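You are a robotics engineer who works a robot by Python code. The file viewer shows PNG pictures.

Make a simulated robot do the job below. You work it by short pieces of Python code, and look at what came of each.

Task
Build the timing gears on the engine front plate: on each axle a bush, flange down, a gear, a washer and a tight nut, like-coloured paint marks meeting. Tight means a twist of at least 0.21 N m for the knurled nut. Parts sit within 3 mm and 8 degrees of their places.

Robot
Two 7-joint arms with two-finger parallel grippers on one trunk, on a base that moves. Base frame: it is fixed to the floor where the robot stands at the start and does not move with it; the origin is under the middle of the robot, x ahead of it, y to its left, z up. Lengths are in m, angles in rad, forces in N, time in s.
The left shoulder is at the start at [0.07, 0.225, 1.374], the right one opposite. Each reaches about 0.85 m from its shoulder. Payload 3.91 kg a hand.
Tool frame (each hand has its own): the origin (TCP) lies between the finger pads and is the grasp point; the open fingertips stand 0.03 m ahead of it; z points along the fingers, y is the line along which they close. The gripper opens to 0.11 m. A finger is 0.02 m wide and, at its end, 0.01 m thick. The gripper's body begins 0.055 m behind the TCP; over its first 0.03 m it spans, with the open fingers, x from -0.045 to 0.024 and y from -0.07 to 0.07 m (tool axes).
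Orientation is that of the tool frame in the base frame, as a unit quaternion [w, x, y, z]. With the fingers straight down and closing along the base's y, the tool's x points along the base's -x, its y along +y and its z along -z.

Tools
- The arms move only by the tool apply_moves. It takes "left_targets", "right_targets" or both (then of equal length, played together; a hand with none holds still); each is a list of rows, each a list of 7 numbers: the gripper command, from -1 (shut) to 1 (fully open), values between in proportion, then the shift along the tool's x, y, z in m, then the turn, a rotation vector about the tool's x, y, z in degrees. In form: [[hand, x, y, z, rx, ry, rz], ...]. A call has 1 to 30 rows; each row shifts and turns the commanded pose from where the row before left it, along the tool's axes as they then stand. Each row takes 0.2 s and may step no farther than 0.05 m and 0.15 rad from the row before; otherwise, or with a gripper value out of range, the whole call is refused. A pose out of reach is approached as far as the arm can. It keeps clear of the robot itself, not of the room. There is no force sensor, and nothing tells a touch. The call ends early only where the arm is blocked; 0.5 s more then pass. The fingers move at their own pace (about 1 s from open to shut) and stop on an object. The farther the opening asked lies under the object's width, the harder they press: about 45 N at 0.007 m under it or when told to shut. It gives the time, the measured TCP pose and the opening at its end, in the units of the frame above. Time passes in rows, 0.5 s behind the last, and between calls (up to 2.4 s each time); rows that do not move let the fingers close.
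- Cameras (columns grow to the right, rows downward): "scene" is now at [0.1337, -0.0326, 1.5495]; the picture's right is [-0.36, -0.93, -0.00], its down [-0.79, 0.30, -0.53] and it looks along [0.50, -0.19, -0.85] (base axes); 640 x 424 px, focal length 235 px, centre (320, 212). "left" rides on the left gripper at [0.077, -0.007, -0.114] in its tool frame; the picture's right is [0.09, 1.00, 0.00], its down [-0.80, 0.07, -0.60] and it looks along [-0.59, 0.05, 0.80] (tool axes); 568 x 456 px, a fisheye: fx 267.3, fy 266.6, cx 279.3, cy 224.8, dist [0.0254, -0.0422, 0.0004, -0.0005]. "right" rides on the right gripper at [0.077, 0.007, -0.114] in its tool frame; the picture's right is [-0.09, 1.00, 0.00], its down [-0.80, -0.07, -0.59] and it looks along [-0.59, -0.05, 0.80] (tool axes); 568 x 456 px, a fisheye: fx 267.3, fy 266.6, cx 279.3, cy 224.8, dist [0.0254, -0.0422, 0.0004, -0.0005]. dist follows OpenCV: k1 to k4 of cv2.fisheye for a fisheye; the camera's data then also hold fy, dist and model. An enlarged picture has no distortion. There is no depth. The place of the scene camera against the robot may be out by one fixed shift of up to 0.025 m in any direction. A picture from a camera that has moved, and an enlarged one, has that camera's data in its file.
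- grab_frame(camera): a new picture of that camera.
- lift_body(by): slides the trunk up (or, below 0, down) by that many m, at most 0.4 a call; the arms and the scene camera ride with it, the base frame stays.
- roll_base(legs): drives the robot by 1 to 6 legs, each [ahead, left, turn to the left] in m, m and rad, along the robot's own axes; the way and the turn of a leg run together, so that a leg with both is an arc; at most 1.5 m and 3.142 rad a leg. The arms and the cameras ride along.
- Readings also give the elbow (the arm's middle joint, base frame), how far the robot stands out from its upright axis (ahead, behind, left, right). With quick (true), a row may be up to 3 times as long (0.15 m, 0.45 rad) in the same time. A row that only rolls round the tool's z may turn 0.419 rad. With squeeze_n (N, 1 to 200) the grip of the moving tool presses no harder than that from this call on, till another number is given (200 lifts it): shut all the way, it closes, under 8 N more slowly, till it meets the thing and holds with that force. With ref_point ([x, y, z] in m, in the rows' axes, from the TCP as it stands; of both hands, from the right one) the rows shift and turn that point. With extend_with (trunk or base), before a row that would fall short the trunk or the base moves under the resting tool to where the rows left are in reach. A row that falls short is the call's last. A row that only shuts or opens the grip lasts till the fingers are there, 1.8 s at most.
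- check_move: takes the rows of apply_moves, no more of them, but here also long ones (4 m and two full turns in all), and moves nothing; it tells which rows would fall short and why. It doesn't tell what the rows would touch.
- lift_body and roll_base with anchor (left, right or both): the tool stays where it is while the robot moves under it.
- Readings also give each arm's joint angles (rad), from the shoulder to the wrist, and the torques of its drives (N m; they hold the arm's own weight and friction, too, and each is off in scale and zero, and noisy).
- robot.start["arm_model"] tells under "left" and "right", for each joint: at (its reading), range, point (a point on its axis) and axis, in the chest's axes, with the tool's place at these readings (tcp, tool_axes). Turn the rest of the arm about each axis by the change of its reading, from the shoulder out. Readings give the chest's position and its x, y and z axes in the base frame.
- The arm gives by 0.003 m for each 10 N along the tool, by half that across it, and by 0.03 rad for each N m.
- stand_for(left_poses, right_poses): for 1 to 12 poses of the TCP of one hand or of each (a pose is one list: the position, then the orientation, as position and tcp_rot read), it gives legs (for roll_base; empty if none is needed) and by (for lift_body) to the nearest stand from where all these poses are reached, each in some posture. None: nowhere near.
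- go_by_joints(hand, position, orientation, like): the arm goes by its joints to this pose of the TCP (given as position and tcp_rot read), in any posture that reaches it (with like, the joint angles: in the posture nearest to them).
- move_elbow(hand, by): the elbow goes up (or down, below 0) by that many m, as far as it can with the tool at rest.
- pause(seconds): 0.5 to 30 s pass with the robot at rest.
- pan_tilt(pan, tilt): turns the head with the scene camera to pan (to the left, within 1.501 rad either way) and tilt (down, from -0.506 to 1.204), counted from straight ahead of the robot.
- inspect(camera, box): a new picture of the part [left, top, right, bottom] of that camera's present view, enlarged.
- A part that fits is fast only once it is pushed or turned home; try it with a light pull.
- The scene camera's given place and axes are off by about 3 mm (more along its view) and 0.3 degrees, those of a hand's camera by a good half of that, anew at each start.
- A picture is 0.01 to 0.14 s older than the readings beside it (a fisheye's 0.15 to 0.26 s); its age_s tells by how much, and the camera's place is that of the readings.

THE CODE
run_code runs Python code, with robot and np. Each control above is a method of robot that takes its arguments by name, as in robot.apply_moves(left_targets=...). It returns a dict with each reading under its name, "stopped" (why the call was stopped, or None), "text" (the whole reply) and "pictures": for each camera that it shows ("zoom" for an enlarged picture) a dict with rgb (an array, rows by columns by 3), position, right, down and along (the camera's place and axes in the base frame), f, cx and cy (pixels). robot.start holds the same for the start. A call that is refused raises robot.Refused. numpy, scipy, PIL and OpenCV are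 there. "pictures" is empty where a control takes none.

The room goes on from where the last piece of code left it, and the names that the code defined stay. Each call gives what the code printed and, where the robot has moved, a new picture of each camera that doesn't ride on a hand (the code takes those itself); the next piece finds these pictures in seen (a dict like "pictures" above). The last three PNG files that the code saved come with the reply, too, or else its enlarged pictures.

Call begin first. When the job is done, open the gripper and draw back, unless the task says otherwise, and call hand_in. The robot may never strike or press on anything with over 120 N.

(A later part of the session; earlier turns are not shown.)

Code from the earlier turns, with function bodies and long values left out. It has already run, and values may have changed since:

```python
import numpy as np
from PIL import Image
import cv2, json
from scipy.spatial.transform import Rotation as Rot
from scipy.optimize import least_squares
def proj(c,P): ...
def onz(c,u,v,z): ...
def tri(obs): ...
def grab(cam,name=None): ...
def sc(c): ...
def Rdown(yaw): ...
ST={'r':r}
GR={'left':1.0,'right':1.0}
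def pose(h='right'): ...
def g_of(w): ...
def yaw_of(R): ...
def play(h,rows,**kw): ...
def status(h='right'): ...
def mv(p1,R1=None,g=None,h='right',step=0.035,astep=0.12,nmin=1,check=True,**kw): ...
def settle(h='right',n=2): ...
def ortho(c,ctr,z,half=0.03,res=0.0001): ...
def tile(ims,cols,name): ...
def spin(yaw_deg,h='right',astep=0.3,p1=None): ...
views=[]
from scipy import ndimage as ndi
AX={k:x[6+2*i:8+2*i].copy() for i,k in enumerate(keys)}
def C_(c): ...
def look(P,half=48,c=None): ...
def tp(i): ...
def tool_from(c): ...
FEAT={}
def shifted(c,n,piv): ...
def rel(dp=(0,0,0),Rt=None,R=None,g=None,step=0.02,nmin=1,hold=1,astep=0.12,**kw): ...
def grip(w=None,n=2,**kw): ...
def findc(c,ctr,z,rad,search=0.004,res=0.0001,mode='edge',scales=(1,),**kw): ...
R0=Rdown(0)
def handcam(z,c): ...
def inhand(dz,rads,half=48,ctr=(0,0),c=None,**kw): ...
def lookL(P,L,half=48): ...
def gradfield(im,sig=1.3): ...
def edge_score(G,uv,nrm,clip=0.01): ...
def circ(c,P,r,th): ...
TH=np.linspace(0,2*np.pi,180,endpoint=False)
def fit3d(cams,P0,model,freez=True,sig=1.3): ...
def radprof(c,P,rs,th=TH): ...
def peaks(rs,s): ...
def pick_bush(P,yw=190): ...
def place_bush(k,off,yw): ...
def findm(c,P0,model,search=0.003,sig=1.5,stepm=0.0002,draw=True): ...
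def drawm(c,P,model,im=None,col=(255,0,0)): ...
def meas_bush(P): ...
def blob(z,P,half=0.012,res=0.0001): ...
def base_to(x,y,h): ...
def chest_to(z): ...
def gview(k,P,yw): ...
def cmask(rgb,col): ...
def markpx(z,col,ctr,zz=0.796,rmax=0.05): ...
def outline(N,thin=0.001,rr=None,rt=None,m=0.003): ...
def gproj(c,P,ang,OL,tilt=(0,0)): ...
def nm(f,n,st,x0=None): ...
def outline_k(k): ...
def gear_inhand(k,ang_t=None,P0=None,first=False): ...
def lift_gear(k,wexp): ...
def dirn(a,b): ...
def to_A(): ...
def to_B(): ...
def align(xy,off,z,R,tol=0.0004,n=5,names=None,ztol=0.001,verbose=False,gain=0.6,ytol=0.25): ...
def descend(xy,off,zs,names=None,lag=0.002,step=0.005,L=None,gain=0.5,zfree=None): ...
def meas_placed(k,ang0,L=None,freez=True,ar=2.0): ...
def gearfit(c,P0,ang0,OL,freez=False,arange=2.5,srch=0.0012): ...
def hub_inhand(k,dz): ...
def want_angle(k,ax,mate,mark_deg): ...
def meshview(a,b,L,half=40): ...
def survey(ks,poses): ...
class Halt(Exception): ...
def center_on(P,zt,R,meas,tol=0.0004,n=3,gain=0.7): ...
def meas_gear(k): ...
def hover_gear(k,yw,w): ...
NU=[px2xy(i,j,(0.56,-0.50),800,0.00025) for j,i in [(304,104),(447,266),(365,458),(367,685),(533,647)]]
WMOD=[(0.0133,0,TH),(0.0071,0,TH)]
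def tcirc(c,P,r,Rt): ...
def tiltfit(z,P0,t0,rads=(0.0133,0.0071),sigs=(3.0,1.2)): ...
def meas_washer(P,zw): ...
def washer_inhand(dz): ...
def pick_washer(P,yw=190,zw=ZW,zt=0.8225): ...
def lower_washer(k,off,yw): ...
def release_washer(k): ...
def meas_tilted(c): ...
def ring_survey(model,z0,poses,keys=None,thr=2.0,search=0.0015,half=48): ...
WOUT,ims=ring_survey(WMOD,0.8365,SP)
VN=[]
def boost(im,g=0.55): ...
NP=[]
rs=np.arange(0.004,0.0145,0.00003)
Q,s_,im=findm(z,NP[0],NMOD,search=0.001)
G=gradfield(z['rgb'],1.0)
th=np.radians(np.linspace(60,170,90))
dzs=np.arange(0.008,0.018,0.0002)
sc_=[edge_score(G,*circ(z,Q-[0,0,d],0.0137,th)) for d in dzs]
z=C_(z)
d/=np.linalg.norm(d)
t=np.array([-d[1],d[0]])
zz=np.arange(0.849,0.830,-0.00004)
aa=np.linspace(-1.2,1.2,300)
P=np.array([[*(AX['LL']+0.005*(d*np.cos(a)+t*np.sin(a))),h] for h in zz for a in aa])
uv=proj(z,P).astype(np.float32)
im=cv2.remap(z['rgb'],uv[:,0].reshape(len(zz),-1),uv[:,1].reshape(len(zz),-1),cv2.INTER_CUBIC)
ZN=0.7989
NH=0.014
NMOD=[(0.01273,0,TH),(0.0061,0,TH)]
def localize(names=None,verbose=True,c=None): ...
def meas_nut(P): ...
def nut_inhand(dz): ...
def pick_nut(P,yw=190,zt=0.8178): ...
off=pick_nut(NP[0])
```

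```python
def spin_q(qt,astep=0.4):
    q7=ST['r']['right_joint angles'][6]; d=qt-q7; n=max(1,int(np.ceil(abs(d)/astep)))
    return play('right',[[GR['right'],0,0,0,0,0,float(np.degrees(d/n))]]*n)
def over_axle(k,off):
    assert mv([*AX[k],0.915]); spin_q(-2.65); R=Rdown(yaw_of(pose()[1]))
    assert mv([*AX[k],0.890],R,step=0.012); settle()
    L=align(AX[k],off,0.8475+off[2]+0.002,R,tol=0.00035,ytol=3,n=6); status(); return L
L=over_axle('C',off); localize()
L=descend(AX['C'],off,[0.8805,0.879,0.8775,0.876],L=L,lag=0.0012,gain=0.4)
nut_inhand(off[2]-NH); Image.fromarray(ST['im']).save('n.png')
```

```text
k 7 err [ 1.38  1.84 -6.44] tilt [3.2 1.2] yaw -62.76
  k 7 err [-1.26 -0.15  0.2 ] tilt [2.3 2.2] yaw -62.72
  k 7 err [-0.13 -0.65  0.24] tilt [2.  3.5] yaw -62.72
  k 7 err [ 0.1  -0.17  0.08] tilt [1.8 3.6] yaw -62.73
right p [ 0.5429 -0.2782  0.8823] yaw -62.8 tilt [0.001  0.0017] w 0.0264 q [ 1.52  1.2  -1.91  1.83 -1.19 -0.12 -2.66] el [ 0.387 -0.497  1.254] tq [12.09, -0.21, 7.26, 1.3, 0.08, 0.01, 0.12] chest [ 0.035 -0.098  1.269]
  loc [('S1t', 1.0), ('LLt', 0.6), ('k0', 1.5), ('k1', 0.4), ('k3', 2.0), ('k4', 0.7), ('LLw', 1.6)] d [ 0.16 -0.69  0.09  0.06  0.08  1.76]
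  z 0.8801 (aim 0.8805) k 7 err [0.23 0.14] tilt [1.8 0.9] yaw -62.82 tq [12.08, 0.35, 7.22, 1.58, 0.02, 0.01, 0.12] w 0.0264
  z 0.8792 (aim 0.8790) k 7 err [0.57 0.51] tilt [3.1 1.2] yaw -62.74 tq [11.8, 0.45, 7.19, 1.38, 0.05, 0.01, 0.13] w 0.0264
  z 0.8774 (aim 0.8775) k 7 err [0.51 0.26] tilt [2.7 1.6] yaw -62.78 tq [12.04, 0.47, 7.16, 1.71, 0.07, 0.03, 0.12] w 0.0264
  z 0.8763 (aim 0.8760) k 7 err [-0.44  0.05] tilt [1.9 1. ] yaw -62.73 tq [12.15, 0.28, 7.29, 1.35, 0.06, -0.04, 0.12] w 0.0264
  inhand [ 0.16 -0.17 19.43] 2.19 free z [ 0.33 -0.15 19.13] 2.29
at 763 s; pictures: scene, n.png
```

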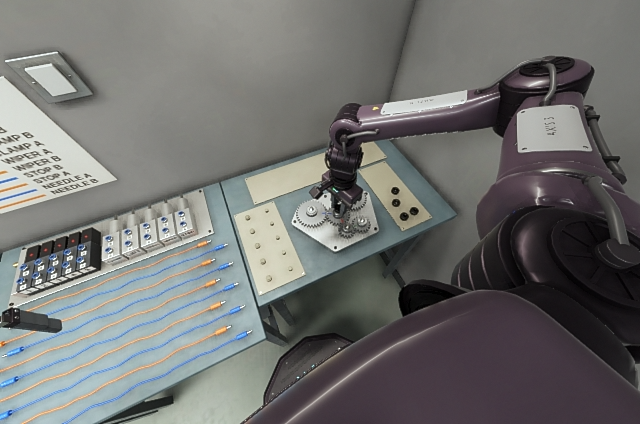

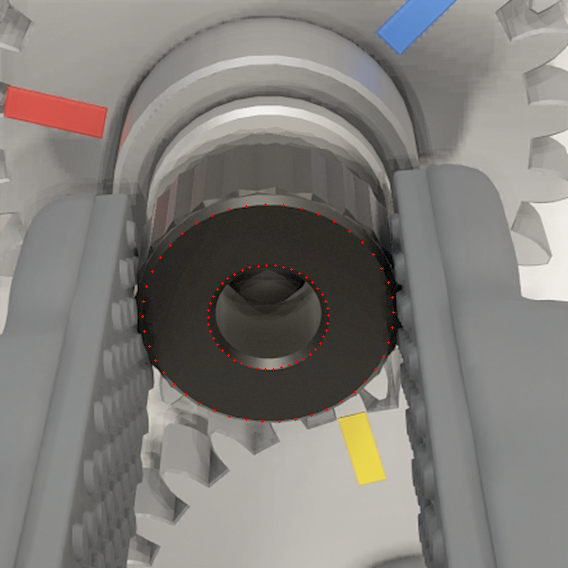

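```python
L=descend(AX['C'],off,[0.8748,0.8735,0.8722,0.871],L=ST['L'],lag=0.0009,gain=0.2)
nut_inhand(off[2]-NH); Image.fromarray(ST['im']).save('n.png')
```

```text
z 0.8747 (aim 0.8748) k 7 err [-0.21  0.34] tilt [3.  1.7] yaw -62.71 tq [11.82, 0.49, 6.95, 1.31, -0.12, -0.01, 0.12] w 0.0264
  z 0.8747 (aim 0.8735) k 7 err [-0.21  0.3 ] tilt [3.  0.8] yaw -62.73 tq [11.45, -0.45, 6.72, 1.75, 0.32, 0.15, 0.14] w 0.0264
  LAG
  inhand [ 0.33 -0.15 19.43] 2.06 free z [ 0.43 -0.13 19.25] 2.14
at 765 s; pictures: scene, n.png
```

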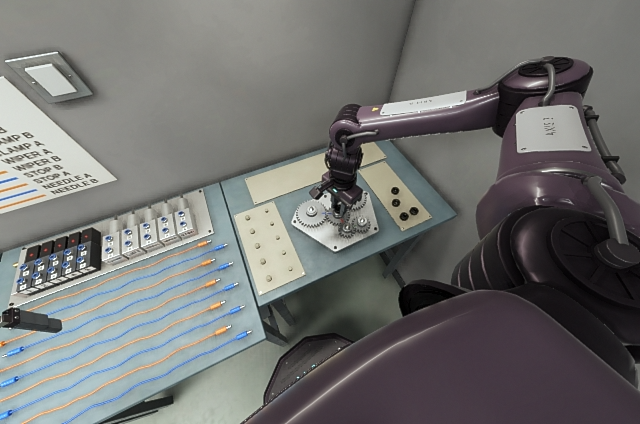

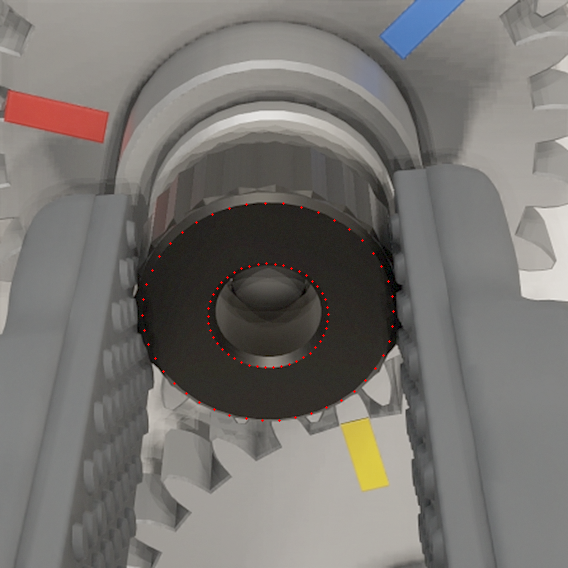

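```python
PITCH=0.0015
def turn(ang,chunk=1.1,astep=0.14,tmax=0.35,loc=True,k=None,pitch=PITCH):
    done=0
    while done<ang-1e-6:
        a=min(chunk,ang-done); n=int(np.ceil(a/astep)); q0=ST['r']['right_joint angles'][6]
        ok=play('right',[[GR['right'],0,0,float(pitch*a/n/2/np.pi),0,0,float(np.degrees(a/n))]]*n+[[GR['right'],0,0,0,0,0,0]])
        done+=a; r=ST['r']; tq=r['right_joint torques']; s=''
        if loc:
            L=localize(verbose=False); ST['L']=L; s='z %.4f k %d xy %s tilt %s'%(L['p'][2],L['k'],((L['p'][:2]-AX[k])*1000).round(1),(L['R'][:2,2]*1000).round(0))
        print('  turned %.2f q7 %.3f (+%.3f)'%(done,r['right_joint angles'][6],r['right_joint angles'][6]-q0),'tq',tq,'w',r['right_gripper_width'],s)
        if not ok or abs(tq[6]-0.125)>tmax: return False
    return True
print(turn(5.3,k='C'))
nut_inhand(off[2]-NH); Image.fromarray(ST['im']).save('n.png')
```

```text
turned 1.10 q7 -1.569 (+1.093) tq [10.71, -0.14, 7.02, 1.83, 0.27, 0.23, 0.16] w 0.0264 z 0.8747 k 0 xy [-0.1 -1. ] tilt [ 1. -4.]
  turned 2.20 q7 -0.490 (+1.079) tq [10.7, 1.29, 6.98, 1.89, 0.3, 0.17, 0.13] w 0.0264 z 0.8728 k 1 xy [ 2.2 -0.3] tilt [ 1. -1.]
  turned 3.30 q7 0.602 (+1.092) tq [10.78, 1.3, 7.21, 1.86, 0.39, 0.19, 0.16] w 0.0264 z 0.8738 k 0 xy [0.1 0.5] tilt [-0. -3.]
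  turned 4.40 q7 1.702 (+1.100) tq [11.01, 1.51, 7.58, 2.13, 0.41, 0.05, 0.16] w 0.0264 z 0.8759 k 1 xy [4.1 4.7] tilt [-2. -3.]
  turned 5.30 q7 2.587 (+0.885) tq [11.9, 3.03, 8.25, 2.78, 0.66, 0.17, 0.09] w 0.0264 z 0.8707 k 1 xy [-3.5  1.1] tilt [-2. -0.]
True
  inhand [ 0.23 -0.18 19.43] 2.24 free z [ 0.64 -0.14 19.03] 2.4
at 774 s; pictures: scene, n.png
```

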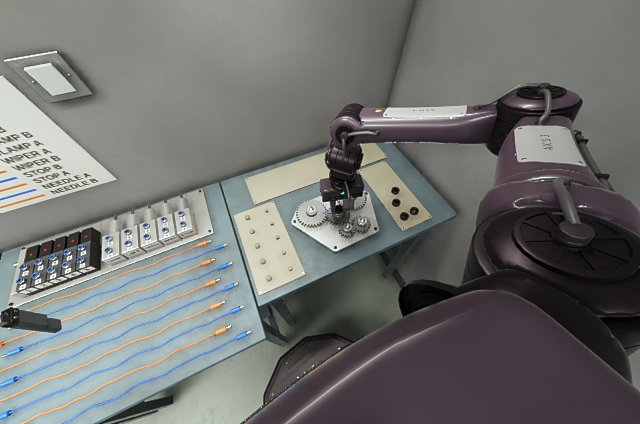

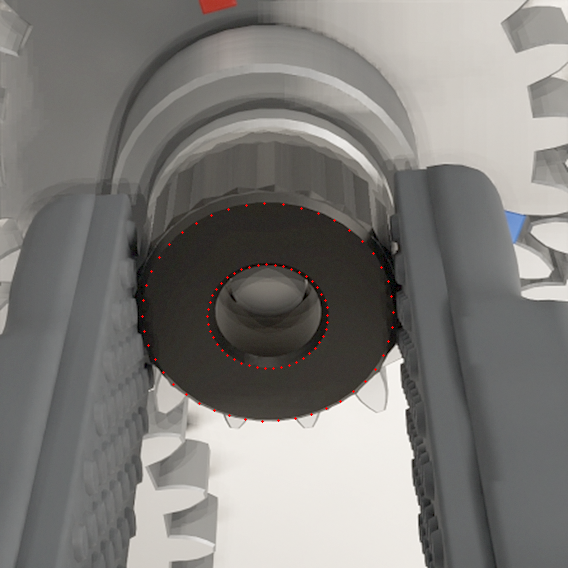

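```python
ST['r']=robot.pause(seconds=0.6); L=localize(); print(L['p'],(L['p'][:2]-AX['C'])*1000,L['R'][:2,2]); status()
rel([0,0,0.003],hold=3); L=localize(verbose=False); print('pull',L['p'],L['k']); status()
rel([0,0,-0.002],hold=3); L=localize(verbose=False); print('back',L['p'],L['k']); status()
```

```text
loc [('S2t', 0.4), ('S1t', 0.4), ('LLt', 0.5), ('k0', 0.7), ('k1', 0.6), ('S1w', 0.9), ('LLw', 0.6)] d [-0.14 -0.17  0.59  1.29  0.39  1.22]
[ 0.5441 -0.2793  0.8734] [0.4599 0.1042] [-0.0016 -0.0004]
right p [ 0.5435 -0.2795  0.873 ] yaw -6.4 tilt [-0.002   0.0001] w 0.0264 q [ 1.17  1.21 -1.51  1.79 -1.29 -0.2   2.59] el [ 0.377 -0.501  1.221] tq [12.27, 2.73, 7.76, 2.32, 0.37, 0.11, 0.08] chest [ 0.037 -0.099  1.268]
pull [ 0.5441 -0.2793  0.8735] 8
right p [ 0.5436 -0.2796  0.873 ] yaw -6.4 tilt [-0.004   0.0002] w 0.0264 q [ 1.17  1.21 -1.51  1.79 -1.29 -0.2   2.58] el [ 0.378 -0.5    1.22 ] tq [14.23, 4.97, 9.61, 2.06, -0.45, -0.25, 0.11] chest [ 0.038 -0.099  1.269]
back [ 0.5441 -0.2793  0.8734] 8
right p [ 0.5435 -0.2795  0.873 ] yaw -6.4 tilt [-0.002   0.0001] w 0.0264 q [ 1.17  1.21 -1.51  1.79 -1.29 -0.2   2.58] el [ 0.379 -0.5    1.22 ] tq [13.49, 3.65, 8.52, 2.19, 0.14, -0.06, 0.14] chest [ 0.036 -0.099  1.267]
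at 776 s; pictures: scene, 3193_zoom.png, 3194_zoom.png, 3195_zoom.png
```

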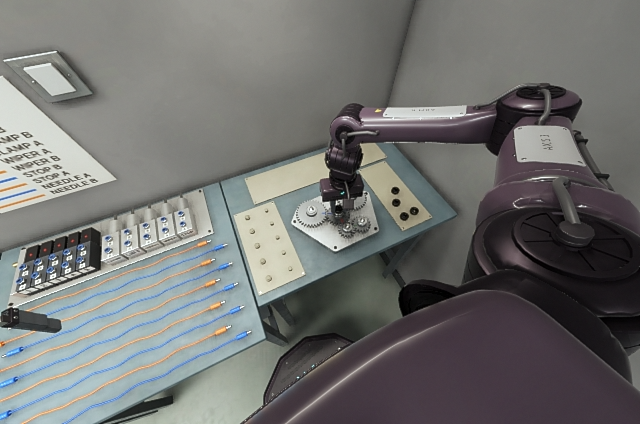

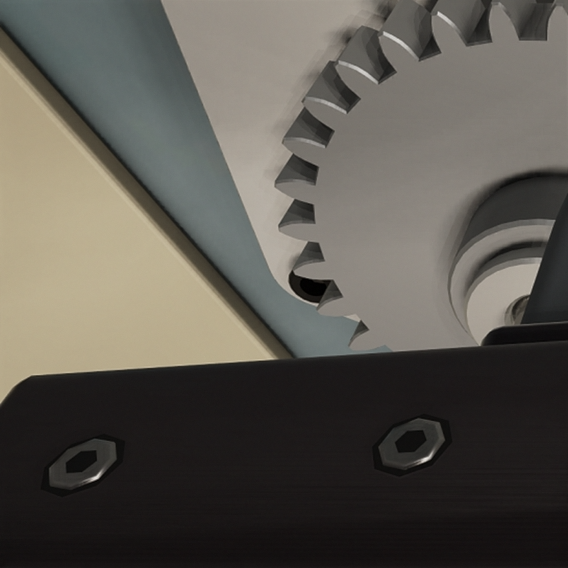

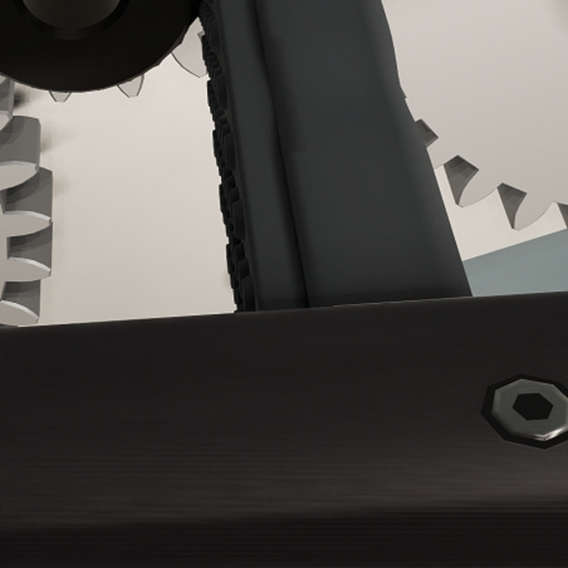

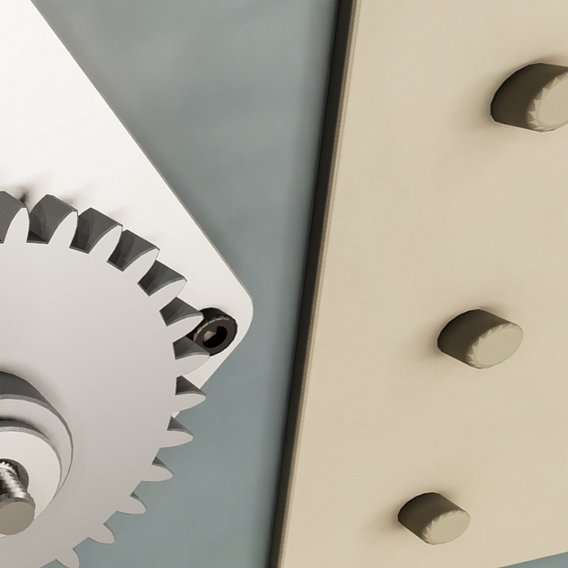

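```python
def turn(ang,chunk=1.4,astep=0.14,tmax=0.15,loc=False,k=None,pitch=PITCH):
    done=0
    while done<ang-1e-6:
        a=min(chunk,ang-done); n=int(np.ceil(a/astep-1e-6)); q0=ST['r']['right_joint angles'][6]
        ok=play('right',[[GR['right'],0,0,float(pitch*a/n/2/np.pi),0,0,float(np.degrees(a/n))]]*n+[[GR['right'],0,0,0,0,0,0]]*2)
        done+=a; r=ST['r']; tq=r['right_joint torques']; s=''
        if loc:
            ST['r']=robot.pause(seconds=0.5); L=localize(verbose=False); ST['L']=L; s='z %.4f k %d xy %s'%(L['p'][2],L['k'],((L['p'][:2]-AX[k])*1000).round(1))
        print('  turned %.2f q7 %.3f (+%.3f)'%(done,r['right_joint angles'][6],r['right_joint angles'][6]-q0),'tq',tq,'w',r['right_gripper_width'],s)
        if not ok or abs(tq[6]-0.125)>tmax: return False
    return True
def nut_height(k,L,z0):
    """top of the nut from one localised view, taking it to be on the axle's axis"""
    z=lookL([*AX[k],z0],L); Q,s_,im=findm(z,[*AX[k],z0],NMOD,search=0.002); ST['im']=boost(im)
    d=Q-z['position']; t=((AX[k]-z['position'][:2])@d[:2])/(d[:2]@d[:2]); zt=z['position'][2]+t*d[2]
    print('  nut top %.4f score %.1f'%(zt,s_)); return zt
def regrip(k,ztop,sq=20,q=-2.65):
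    grip(0.036,2); spin_q(q); ST['r']=robot.pause(seconds=0.6); R=Rdown(yaw_of(pose()[1]))
    L=align(AX[k],np.array([0,-0.00015,0.025]),max(ztop+0.019,0.8702),R,tol=0.0006,ytol=3,n=4)
    zt=nut_height(k,L,ztop)
    w=grip(None,3,squeeze_n=sq); print('  width',w,'tq',ST['r']['right_joint torques']); return zt
zt=regrip('C',0.854); print(turn(5.3,k='C'))
zt=regrip('C',zt-0.00127); print(turn(5.3,k='C'))
Image.fromarray(ST['im']).save('n.png')
```

```text
k 6 err [-0.18  0.39 -1.37] tilt [-0.1  1.7] yaw -66.37
  k 6 err [-0.32 -0.12 -0.74] tilt [-0.3  2.2] yaw -66.42
  nut top 0.8541 score 2.3
  width 0.0259 tq [11.94, 0.37, 7.05, 1.35, -0.25, -0.06, 0.14]
  turned 1.40 q7 -1.208 (+1.380) tq [11.3, 0.54, 7.36, 2.78, 0.32, 0.42, 0.17] w 0.0259 
  turned 2.80 q7 0.178 (+1.386) tq [12.14, 1.02, 7.93, 2.74, 0.06, 0.49, 0.16] w 0.0259 
  turned 4.20 q7 1.569 (+1.391) tq [13.46, 0.94, 9.39, 2.33, 0.97, 0.26, 0.15] w 0.0259 
  turned 5.30 q7 2.648 (+1.079) tq [14.63, 3.89, 9.55, 2.9, 0.14, 0.08, 0.14] w 0.0259 
True
  k 6 err [ 0.6   0.58 -1.58] tilt [-0.3  5.5] yaw -66.49
  k 6 err [ 0.53 -0.02 -0.9 ] tilt [-0.4  5.3] yaw -66.51
  nut top 0.8529 score 2.2
  width 0.026 tq [12.47, -1.03, 7.64, 1.74, 0.44, 0.16, 0.13]
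  turned 1.40 q7 -1.210 (+1.378) tq [13.1, 0.39, 8.76, 2.36, 1.01, 0.06, 0.14] w 0.026 
  turned 2.80 q7 0.175 (+1.385) tq [12.99, 0.26, 8.87, 3.17, 0.98, 0.53, 0.16] w 0.026 
  turned 4.20 q7 1.567 (+1.392) tq [13.59, 0.78, 9.15, 2.34, 0.88, 0.12, 0.23] w 0.026 
  turned 5.30 q7 2.651 (+1.084) tq [13.14, 1.88, 9.01, 2.86, 1.01, 0.42, 0.09] w 0.026 
True
at 811 s; pictures: scene, n.png
```

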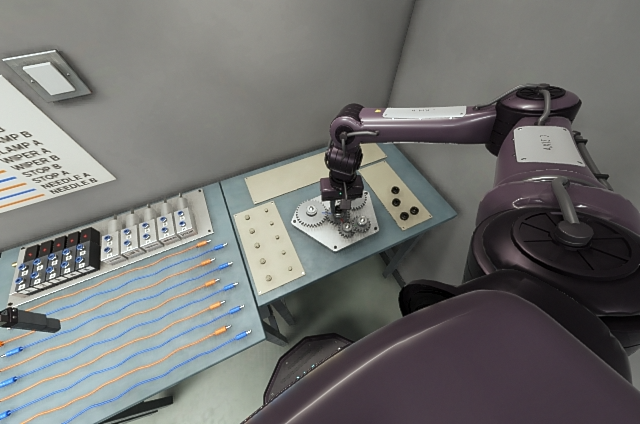

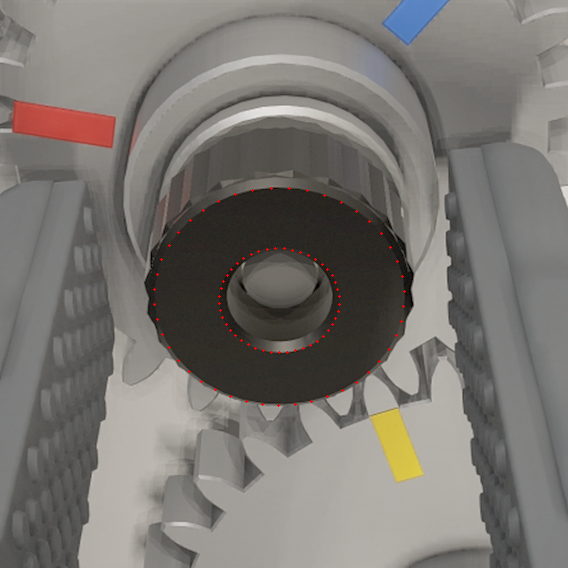

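```python
zt=regrip('C',zt-0.00127); print(turn(5.3,chunk=0.28,k='C',tmax=0.15))
Image.fromarray(ST['im']).save('n.png')
```

```text
k 6 err [-0.31  0.43 -1.99] tilt [0.3 2.7] yaw -66.28
  k 6 err [-0.35 -0.28 -0.44] tilt [0.8 3.1] yaw -66.29
  nut top 0.8517 score 2.3
  width 0.026 tq [12.5, -0.26, 7.8, 1.53, 0.32, 0.22, 0.18]
  turned 0.28 q7 -2.330 (+0.278) tq [12.52, 0.35, 7.97, 1.89, 0.54, 0.28, 0.06] w 0.0258 
  turned 0.56 q7 -2.056 (+0.274) tq [12.34, -0.62, 8.03, 2.17, 0.68, 0.26, 0.16] w 0.0258 
  turned 0.84 q7 -1.787 (+0.269) tq [12.21, 0.47, 7.61, 1.87, 0.31, 0.27, 0.08] w 0.0258 
  turned 1.12 q7 -1.503 (+0.284) tq [11.57, 0.7, 7.52, 2.64, 0.32, 0.57, 0.16] w 0.0258 
  turned 1.40 q7 -1.225 (+0.278) tq [11.59, 0.28, 7.4, 2.72, 0.29, 0.58, 0.13] w 0.0258 
  turned 1.68 q7 -0.949 (+0.276) tq [11.62, -0.24, 7.53, 2.96, 0.28, 0.46, 0.2] w 0.0258 
  turned 1.96 q7 -0.672 (+0.277) tq [11.7, 0.1, 7.76, 3.38, 0.76, 0.7, 0.14] w 0.0258 
  turned 2.24 q7 -0.400 (+0.272) tq [12.34, 0.96, 8.65, 3.67, 0.67, 0.72, 0.17] w 0.0258 
  turned 2.52 q7 -0.115 (+0.285) tq [12.18, 0.33, 8.28, 3.57, 0.59, 0.67, 0.19] w 0.0258 
  turned 2.80 q7 0.161 (+0.276) tq [11.89, 0.15, 8.3, 3.56, 0.4, 0.6, 0.18] w 0.0258 
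  turned 3.08 q7 0.435 (+0.274) tq [12.05, 1.2, 8.39, 3.59, 0.64, 0.75, 0.17] w 0.0258 
  turned 3.36 q7 0.716 (+0.281) tq [12.48, 0.74, 8.7, 3.9, 1.09, 0.83, 0.16] w 0.0258 
  turned 3.64 q7 0.983 (+0.267) tq [13.14, 1.34, 9.11, 3.37, 1.37, 0.43, 0.17] w 0.0258 
  turned 3.92 q7 1.271 (+0.288) tq [13.25, 1.36, 9.25, 3.01, 1.32, 0.56, 0.11] w 0.0258 
  turned 4.20 q7 1.545 (+0.274) tq [13.21, 1.04, 9.17, 3.52, 1.33, 0.42, 0.21] w 0.0258 
  turned 4.48 q7 1.824 (+0.279) tq [13.27, 1.56, 8.67, 2.93, 0.76, 0.44, 0.2] w 0.0258 
  turned 4.76 q7 2.096 (+0.272) tq [12.76, 1.83, 8.81, 3.1, 0.74, 0.53, 0.15] w 0.0257 
  turned 5.04 q7 2.377 (+0.281) tq [12.68, 1.77, 8.7, 2.99, 0.72, 0.43, 0.13] w 0.0257 
  turned 5.30 q7 2.641 (+0.264) tq [12.79, 2.16, 8.47, 2.99, 0.59, 0.29, 0.16] w 0.0257 
True
at 837 s; pictures: scene, n.png
```

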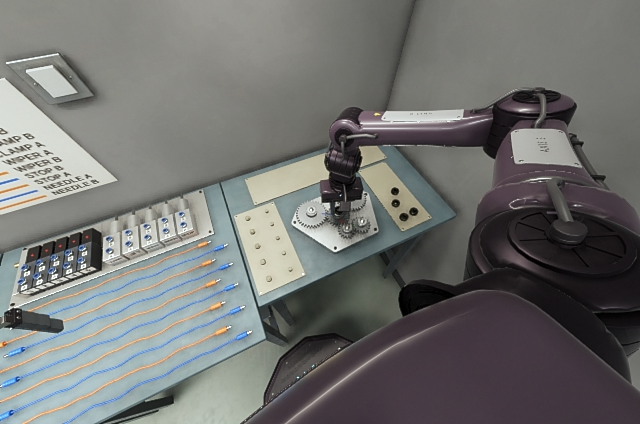

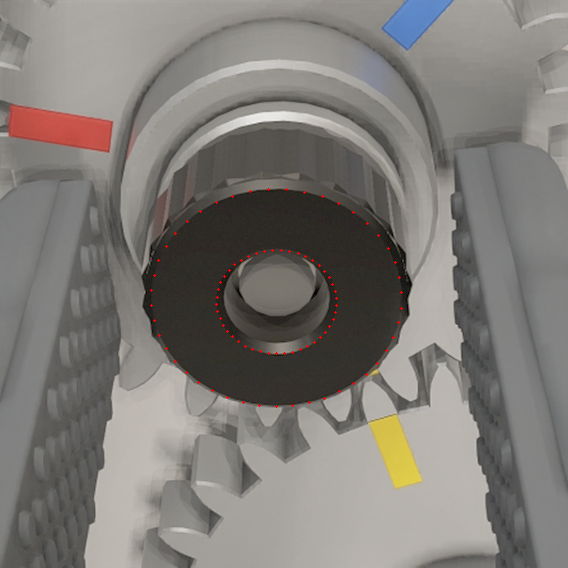

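```python
zt=regrip('C',zt-0.00127); print(turn(4.2,chunk=0.28,k='C',tmax=0.15))
Image.fromarray(ST['im']).save('n.png')
```

```text
k 6 err [-0.38 -0.63 -0.09] tilt [2.4 0.2] yaw -67.14
  k 6 err [-0.01 -0.07 -0.24] tilt [2.4 0.1] yaw -67.17
  nut top 0.8503 score 2.3
  width 0.0255 tq [10.87, 1.51, 6.11, 1.71, -0.3, 0.0, 0.15]
  turned 0.28 q7 -2.330 (+0.271) tq [10.19, 2.22, 5.77, 1.5, -0.44, 0.16, 0.09] w 0.0255 
  turned 0.56 q7 -2.056 (+0.274) tq [10.28, 2.19, 5.63, 1.75, -0.66, 0.04, 0.13] w 0.0255 
  turned 0.84 q7 -1.778 (+0.278) tq [10.71, 2.01, 6.51, 1.63, -0.57, -0.06, 0.16] w 0.0255 
  turned 1.12 q7 -1.496 (+0.282) tq [10.03, 2.26, 6.02, 2.26, -0.79, 0.36, 0.15] w 0.0255 
  turned 1.40 q7 -1.220 (+0.276) tq [9.92, 2.76, 6.31, 2.71, -0.85, 0.34, 0.14] w 0.0255 
  turned 1.68 q7 -0.949 (+0.271) tq [10.27, 2.57, 6.14, 2.62, -0.78, 0.32, 0.2] w 0.0255 
  turned 1.96 q7 -0.667 (+0.282) tq [10.78, 2.04, 6.75, 3.1, -0.1, 0.4, 0.14] w 0.0255 
  turned 2.24 q7 -0.393 (+0.274) tq [10.92, 1.47, 6.72, 2.54, -0.47, 0.58, 0.16] w 0.0255 
  turned 2.52 q7 -0.117 (+0.276) tq [10.59, 2.19, 6.48, 3.05, -0.39, 0.42, 0.17] w 0.0255 
  turned 2.80 q7 0.161 (+0.278) tq [10.6, 2.33, 6.51, 2.97, -0.37, 0.68, 0.14] w 0.0255 
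  turned 3.08 q7 0.438 (+0.277) tq [10.4, 2.75, 6.56, 2.89, -0.28, 0.75, 0.24] w 0.0255 
  turned 3.36 q7 0.730 (+0.292) tq [11.53, 0.67, 7.0, 3.06, 0.13, 0.66, 0.27] w 0.0255 
  turned 3.64 q7 1.007 (+0.277) tq [10.7, 1.85, 7.31, 2.96, 0.3, 0.79, 0.33] w 0.0255 
False
at 857 s; pictures: scene, n.png
```

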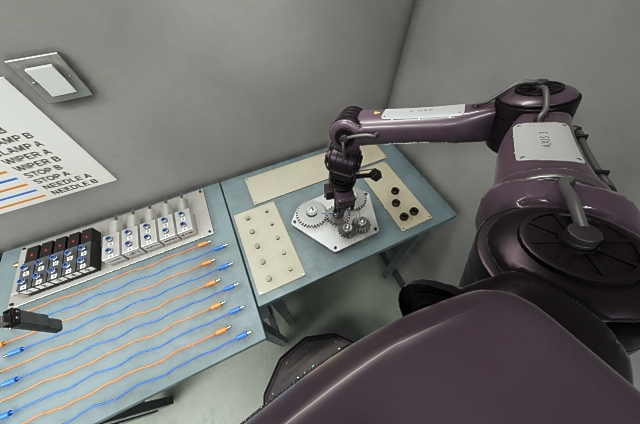

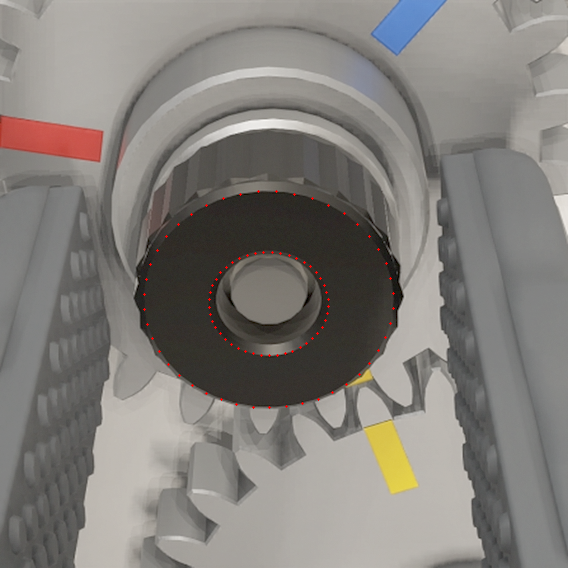

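```python
def tq7(n=8):
    v=[]
    for i in range(n):
        ST['r']=robot.pause(seconds=0.5); v.append(ST['r']['right_joint torques'][6])
    return float(np.mean(v)),float(np.std(v))
def knurl():
    c=grab('right'); p,R=tool_from(c); z=look(p+R@[0,0,0.023],48,c=c); return z['rgb']
ims=[knurl()]; print(tq7())
for i in range(4):
    turn(0.2,k='C',tmax=9); t=tq7(); print(t); ims.append(knurl())
    if t[0]>0.47: break
tile([boost(i[120:330,120:420]) for i in ims],3,'n.png')
```

```text
(0.20375, 0.04635124054434789)
  turned 0.20 q7 1.199 (+0.187) tq [10.58, 1.93, 6.86, 3.02, -0.08, 0.55, 0.34] w 0.0259 
(0.21250000000000002, 0.02817356917396162)
  turned 0.20 q7 1.396 (+0.193) tq [11.24, 2.67, 7.08, 2.17, -0.08, 0.28, 0.28] w 0.0258 
(0.17375000000000002, 0.019324531042175377)
  turned 0.20 q7 1.600 (+0.202) tq [11.06, 2.13, 7.26, 2.73, 0.08, 0.55, 0.22] w 0.0255 
(0.17875000000000002, 0.032953565816160164)
  turned 0.20 q7 1.785 (+0.181) tq [10.51, 2.87, 6.89, 2.84, -0.12, 0.55, 0.34] w 0.026 
(0.21375, 0.024462982238476164)
at 880 s; pictures: scene, n.png
```

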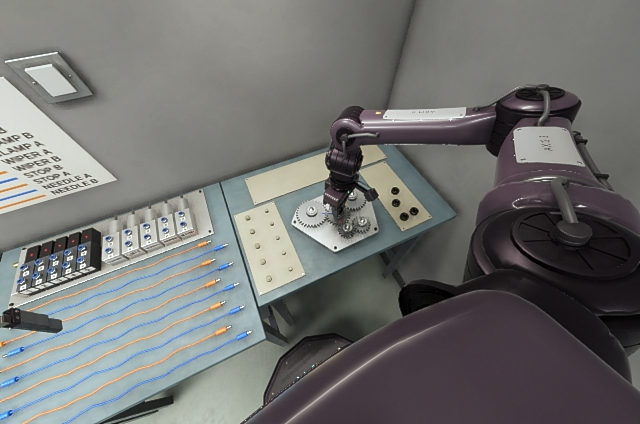

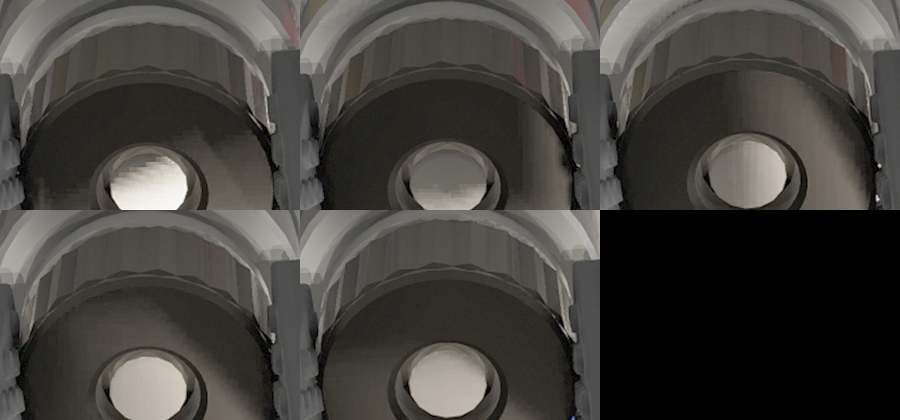

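```python
def nut_phase(k,ztop,c=None,N=24):
    """world angle of the knurl (deg, modulo one ridge) from the near side wall"""
    if c is None: c=grab('right')
    z=look([*AX[k],ztop-0.004],c=c); Q,s_,_=findm(z,[*AX[k],ztop],NMOD,search=0.0025,draw=False)
    d=z['position'][:2]-Q[:2]; a0=np.arctan2(d[1],d[0]); aa=a0+np.linspace(-0.9,0.9,360)
    g=np.log(z['rgb'].astype(np.float32).mean(2)+10); rows=[]
    for h in np.arange(0.002,0.010,0.0005):
        uv=proj(z,np.c_[Q[0]+0.0137*np.cos(aa),Q[1]+0.0137*np.sin(aa),np.full(len(aa),ztop-h)]); rows.append(ndi.map_coordinates(g,[uv[:,1],uv[:,0]],order=1))
    pr=np.mean(rows,0); dp=np.gradient(ndi.gaussian_filter1d(pr,1.5))*np.hanning(len(aa))
    amp={n:abs((dp*np.exp(-1j*n*aa)).sum()) for n in range(16,33)}
    strip=np.array(rows); return aa,strip,amp
print(grip(None,3,squeeze_n=45)); print(tq7(4))
strips=[]
def strip_im(k):
    aa,strip,amp=nut_phase(k,0.8497); s=strip-ndi.gaussian_filter1d(strip,20,axis=1)
    im=np.zeros((16,1400),np.uint8); j=int(round((np.degrees(aa[0])-STA)%360/np.degrees(aa[1]-aa[0])))
    im[:,j:j+360]=np.clip(128+s*500,0,255)[:,:max(0,1400-j)]; return np.repeat(np.repeat(im,3,0)[...,None],3,2)
STA=np.degrees(yaw_of(pose()[1]))+180-52-60
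strips.append(strip_im('C'))
for i in range(6):
    play('right',[[-1,0,0,0,0,0,5.0]]); r=ST['r']; t=r['right_joint torques'][6]; t2=tq7(2)
    print('q7',r['right_joint angles'][6],'tq',t,t2,'w',r['right_gripper_width']); strips.append(strip_im('C'))
    if t>0.55: break
tile([s[:,:700] for s in strips],1,'n.png')
```

```text
0.0256
(0.195, 0.008660254037844381)
q7 1.869 tq 0.39 (0.255, 0.0050000000000000044) w 0.0256
q7 1.951 tq 0.45 (0.29500000000000004, 0.014999999999999986) w 0.0256
q7 2.035 tq 0.45 (0.31, 0.020000000000000018) w 0.0256
q7 2.126 tq 0.53 (0.315, 0.034999999999999976) w 0.0256
q7 2.21 tq 0.54 (0.33999999999999997, 0.04000000000000001) w 0.0256
q7 2.297 tq 0.53 (0.355, 0.014999999999999986) w 0.0256
at 892 s; pictures: scene, n.png
```

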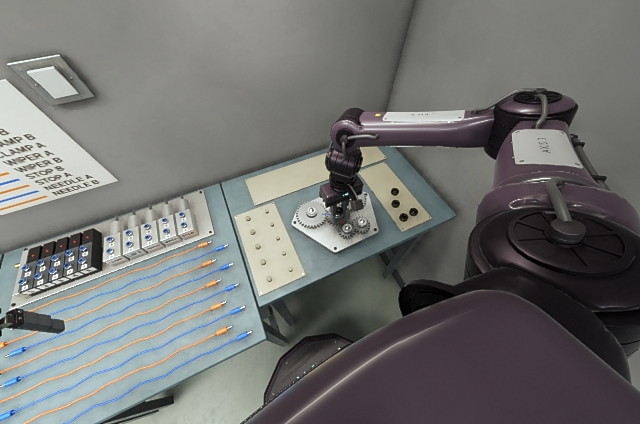

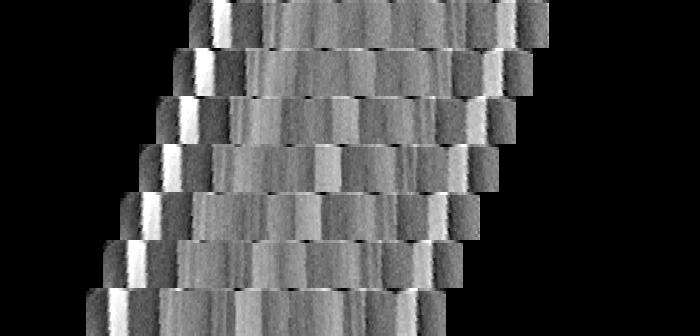

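```python
strips=[]; STA=np.degrees(yaw_of(pose()[1]))+180-52-60; strips.append(strip_im('C'))
for i in range(5):
    play('right',[[-1,0,0,0,0,0,5.0]]); r=ST['r']; t=r['right_joint torques'][6]; t2=tq7(4)
    print('q7',r['right_joint angles'][6],'tq',t,t2,'w',r['right_gripper_width']); strips.append(strip_im('C'))
    if t2[0]>0.42 or r['right_joint angles'][6]>2.8: break
tile([s[:,:700] for s in strips],1,'n.png')
```

```text
q7 2.375 tq 0.6 (0.325, 0.05678908345800272) w 0.0256
q7 2.466 tq 0.58 (0.32, 0.06442049363362562) w 0.0255
q7 2.557 tq 0.46 (0.26, 0.03937003937005906) w 0.0256
q7 2.641 tq 0.49 (0.2675, 0.04866980583482948) w 0.0258
q7 2.731 tq 0.37 (0.27, 0.030000000000000002) w 0.0256
at 905 s; pictures: scene, n.png
```

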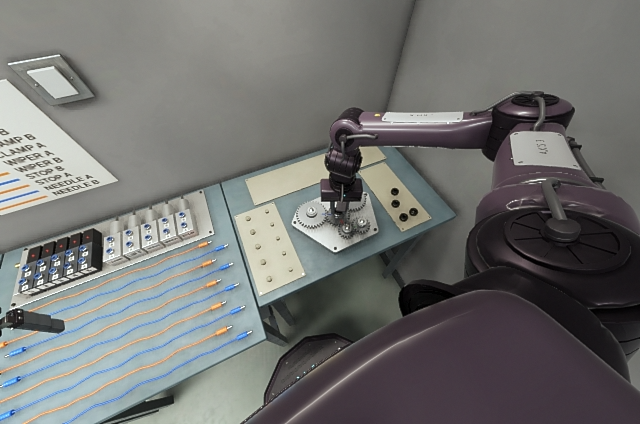

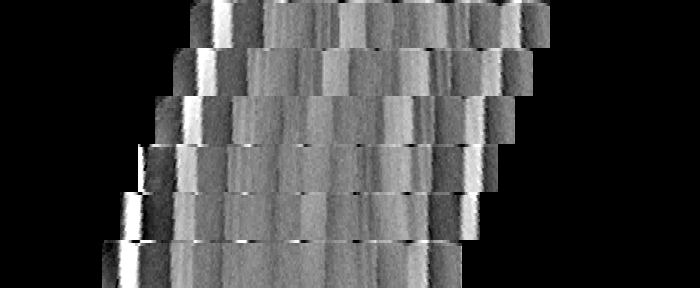

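```python
NTOP={}
def finish_nut(k):
    grip(0.036,2); rel([0,0,0.035],step=0.012,hold=2); ST['holding']=False
    FEAT.pop(k+'t',None); FEAT.pop(k+'w',None)
    ST['r']=robot.pause(seconds=0.5); L=localize(verbose=False); NTOP[k]=nut_height(k,L,0.8495)
    FEAT[k+'n']=dict(P=np.r_[AX[k],0.8495],mode='model',model=NMOD,thr=2.1,sd=0.0002,r=0.014)
def start_nut(k,off):
    L=over_axle(k,off)
    if L['k']<2: raise Halt('few landmarks')
    zb=off[2]
    L=descend(AX[k],off,[0.8465+zb,0.844+zb,0.842+zb],L=L,lag=0.0014,gain=0.4)
    if L is None: raise Halt('early contact')
    L=descend(AX[k],off,[0.8405+zb,0.8393+zb,0.8382+zb],L=L,lag=0.0008,gain=0.2)
    if L is not None: raise Halt('no thread met')
    z0=ST['L']['p'][2]; print('  contact, nut bottom %.4f'%(z0-zb)); nut_inhand(zb-NH)
    turn(5.3,k=k); ST['r']=robot.pause(seconds=0.6); z1=localize(verbose=False)['p'][2]
    rel([0,0,0.003],hold=3); z2=localize(verbose=False)['p'][2]; rel([0,0,-0.002],hold=2)
    print('  advance %.2f mm, lift under pull %.2f mm'%((z0-z1)*1000,(z2-z1)*1000))
    if z2-z1>0.0008 or z0-z1<0.0005: raise Halt('not on the thread')
    return z1-zb+NH
finish_nut('C')
off=pick_nut(NP[1]); assert np.linalg.norm(off[:2])<0.002
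zt=start_nut('LR',off); Image.fromarray(ST['im']).save('n.png')
```

```text
nut top 0.8497 score 2.5
  nut [ 0.5933 -0.5121  0.7989] 2.01
  off [  1.94  -0.58 -23.44]
  nut [ 0.5907 -0.5117  0.7989] 1.97
  off [-0.97  0.08 -8.08]
  nut [ 0.5947 -0.5121  0.7989] 2.17
  off [ 0.62 -1.03  0.02]
  nut [ 0.5947 -0.5119  0.7989] 2.24
  off [ 0.32 -0.36  0.03]
right p [ 0.5944 -0.5118  0.8169] yaw -169.8 tilt [0.002  0.0002] w 0.0415 q [ 1.09  1.36 -1.65  1.22 -1.02  0.08 -1.5 ] el [ 0.347 -0.532  1.233] tq [9.58, 6.69, 6.14, -0.47, 0.04, -0.03, 0.13] chest [ 0.037 -0.1    1.27 ]
  width 0.0261
  inhand [ 0.35 -0.1  18.44] 2.03 free z [ 0.79 -0.05 17.64] 2.1
  k 7 err [-0.16 -1.02 -8.63] tilt [-1.2 -1. ] yaw -79.55
  k 6 err [ 0.36 -0.35 -0.44] tilt [-1.2 -0.5] yaw -79.51
  k 6 err [-0.01 -0.01 -0.24] tilt [-0.8 -0.3] yaw -79.52
right p [ 0.5972 -0.3449  0.8817] yaw -79.4 tilt [-0.0013 -0.0015] w 0.0261 q [ 1.3   1.25 -1.63  1.57 -1.25 -0.09 -2.66] el [ 0.377 -0.511  1.239] tq [12.49, 2.61, 7.5, 1.1, 0.05, 0.0, 0.12] chest [ 0.037 -0.1    1.27 ]
  z 0.8784 (aim 0.8787) k 6 err [-0.34 -0.33] tilt [ 0.1 -0.6] yaw -79.52 tq [12.12, 3.22, 7.51, 1.13, 0.03, -0.01, 0.12] w 0.0261
  z 0.8763 (aim 0.8762) k 6 err [-0.01  0.75] tilt [-0.5 -0.2] yaw -79.53 tq [12.1, 2.26, 7.5, 0.78, 0.03, -0.05, 0.15] w 0.0261
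  z 0.8740 (aim 0.8742) k 6 err [ 0.02 -0.03] tilt [-2.3  0.1] yaw -79.52 tq [12.61, 3.75, 7.81, -0.33, 0.35, -0.61, 0.08] w 0.0261
  z 0.8741 (aim 0.8727) k 6 err [ 0.01 -0.01] tilt [-2.1  0.1] yaw -79.51 tq [12.34, 3.62, 7.31, 0.13, 0.32, -0.57, 0.1] w 0.0261
  LAG
  contact, nut bottom 0.8419
  inhand [ 0.82 -0.09 18.2 ] 2.12 free z [ 0.39 -0.17 18.94] 2.23
  turned 1.40 q7 -1.285 (+1.380) tq [11.64, 5.02, 7.12, -0.13, 0.12, -0.55, 0.13] w 0.0261 
  turned 2.80 q7 0.094 (+1.379) tq [11.47, 6.24, 7.21, 0.42, 0.06, -0.58, 0.16] w 0.0261 
  turned 4.20 q7 1.477 (+1.383) tq [11.09, 7.55, 7.25, 0.38, -0.03, -0.65, 0.17] w 0.0261 
  turned 5.30 q7 2.564 (+1.087) tq [12.1, 8.84, 7.78, 1.0, -0.01, -0.58, 0.15] w 0.0261 
  advance 1.15 mm, lift under pull 0.09 mm
at 942 s; pictures: scene, n.png
```

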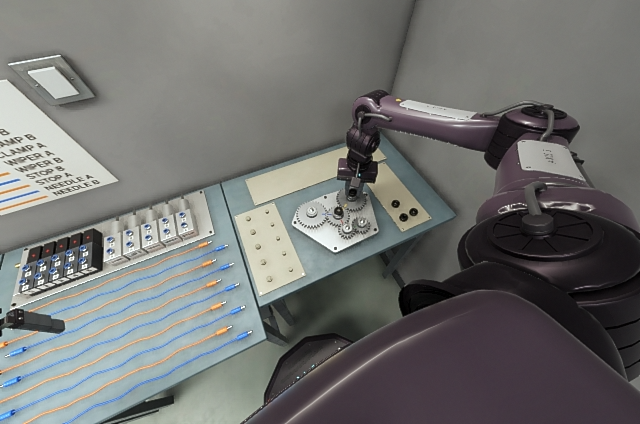

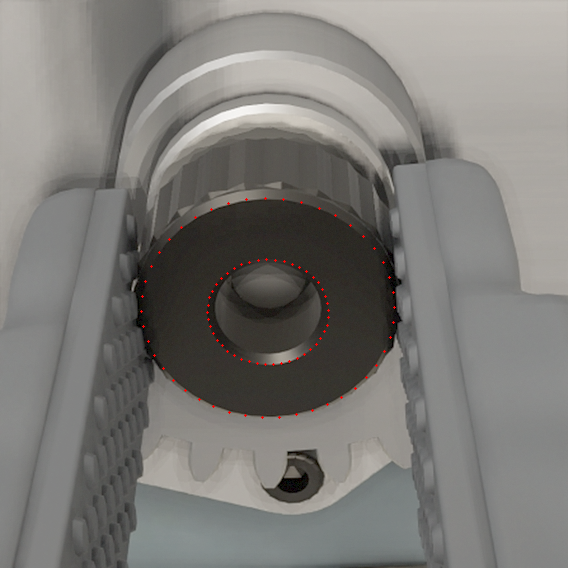

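```python
PEAK={}
def run_down(k,zt):
    while zt>0.8513:
        zt=regrip(k,zt)
        if zt<0.8511: break
        ok=turn(5.3,k=k,chunk=2.65); zt-=0.00127
        if not ok: break
    return zt
def tighten(k,zt):
    global STA
    zt=regrip(k,max(zt,0.8497),sq=45); hist=[]; strips=[]; fine=False; total=0
    while total<14:
        if ST['r']['right_joint angles'][6]>2.6:
            zt=regrip(k,max(zt-0.0012,0.8497),sq=45)
        a=0.0873 if fine else 0.28; n=1 if fine else 2
        ok=play('right',[[-1,0,0,0.0 if fine else PITCH*a/n/2/np.pi,0,0,float(np.degrees(a/n))]]*n); total+=a
        r=ST['r']; t=r['right_joint torques'][6]-0.125; hist.append((round(t,2),r['right_gripper_width']))
        if not ok: break
        if not fine and t>0.19: fine=True; nf=0; best=0; STA=np.degrees(yaw_of(pose()[1]))+180-52-150
        elif fine:
            nf+=1; best=max(best,t); ST['r']=robot.pause(seconds=0.5)
            try: strips.append(strip_im(k))
            except Exception: pass
            if t>0.46 or (best>0.36 and t<best-0.09) or nf>=22: break
    print('  net torque, width:',[(float(a),b) for a,b in hist]); PEAK[k]=max(h[0] for h in hist)
    if strips: tile([s[:,:950] for s in strips],1,'s.png')
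zt=run_down('LR',zt); tighten('LR',zt); status()
```

```text
k 7 err [ 0.02  1.69 -0.17] tilt [-2.1 -0. ] yaw -84.68
  k 7 err [-0.35  0.4  -0.07] tilt [-3.8  0.8] yaw -84.69
  nut top 0.8541 score 2.2
  width 0.0263 tq [12.61, 3.61, 7.7, 1.42, 0.23, 0.01, 0.15]
  turned 2.65 q7 0.038 (+2.626) tq [13.9, 4.83, 9.27, 2.04, 0.87, 0.09, 0.12] w 0.0263 
  turned 5.30 q7 2.660 (+2.622) tq [14.69, 7.66, 9.89, 1.9, 0.77, -0.38, 0.13] w 0.0263 
  k 6 err [-0.75  0.22 -1.72] tilt [1.  1.6] yaw -84.12
  k 7 err [ 0.06 -0.5  -0.78] tilt [-0.6  0.8] yaw -84.14
  nut top 0.8529 score 2.2
  width 0.0258 tq [12.51, 2.07, 7.79, 1.11, 0.28, 0.09, 0.15]
  turned 2.65 q7 0.044 (+2.622) tq [11.49, 2.86, 7.35, 2.75, 0.07, 0.66, 0.14] w 0.0258 
  turned 5.30 q7 2.658 (+2.614) tq [14.87, 7.7, 9.7, 2.4, 0.13, 0.07, 0.09] w 0.0258 
  k 7 err [ 0.38 -0.32 -2.38] tilt [-2.1  3. ] yaw -83.53
  k 6 err [0.74 0.42 0.43] tilt [-2.2  1.2] yaw -83.61
  k 6 err [-0.53  0.32  0.42] tilt [-2.7  2.2] yaw -83.62
  k 6 err [-0.69 -0.03  0.25] tilt [-2.6  2.2] yaw -83.62
  k 7 err [ 0.19 -0.48 -0.03] tilt [-1.   2.1] yaw -83.62
  nut top 0.8516 score 2.3
  width 0.0256 tq [12.58, 2.25, 7.73, 1.24, 0.27, 0.03, 0.15]
  turned 2.65 q7 0.031 (+2.621) tq [11.18, 3.67, 7.53, 3.12, 0.25, 0.58, 0.18] w 0.0256 
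  turned 5.30 q7 2.651 (+2.620) tq [12.11, 6.14, 7.74, 2.66, -0.43, 0.36, 0.11] w 0.0256 
  k 7 err [ 0.39  0.05 -1.15] tilt [-0.7  3.7] yaw -83.41
  k 5 err [ 0.27 -0.25 -0.28] tilt [-0.5  3.3] yaw -83.45
  nut top 0.8504 score 2.2
  width 0.0251 tq [12.44, 2.76, 7.62, 1.14, -0.04, 0.01, 0.14]
  net torque, width: [(0.08, 0.0251), (0.07, 0.0251), (0.07, 0.0251), (0.07, 0.0251), (0.04, 0.0251), (0.04, 0.0251), (0.02, 0.0251), (0.05, 0.0251), (0.05, 0.0251), (0.07, 0.0251), (0.11, 0.0251), (0.2, 0.0251), (0.21, 0.0251), (0.24, 0.0251), (0.26, 0.0251), (0.26, 0.0251), (0.27, 0.0251), (0.29, 0.0251), (0.33, 0.0251), (0.34, 0.0251), (0.34, 0.0251), (0.38, 0.0251), (0.33, 0.0252), (0.4, 0.0252), (0.44, 0.0252), (0.47, 0.0252)]
right p [ 0.5956 -0.3438  0.8688] yaw 14.4 tilt [-0.004  -0.0005] w 0.0252 q [ 0.97  1.22 -1.25  1.52 -1.32 -0.18  1.92] el [ 0.368 -0.506  1.209] tq [13.57, 4.92, 9.16, 2.16, 0.65, 0.44, 0.4] chest [ 0.036 -0.099  1.27 ]
at 1024 s; pictures: scene, s.png
```

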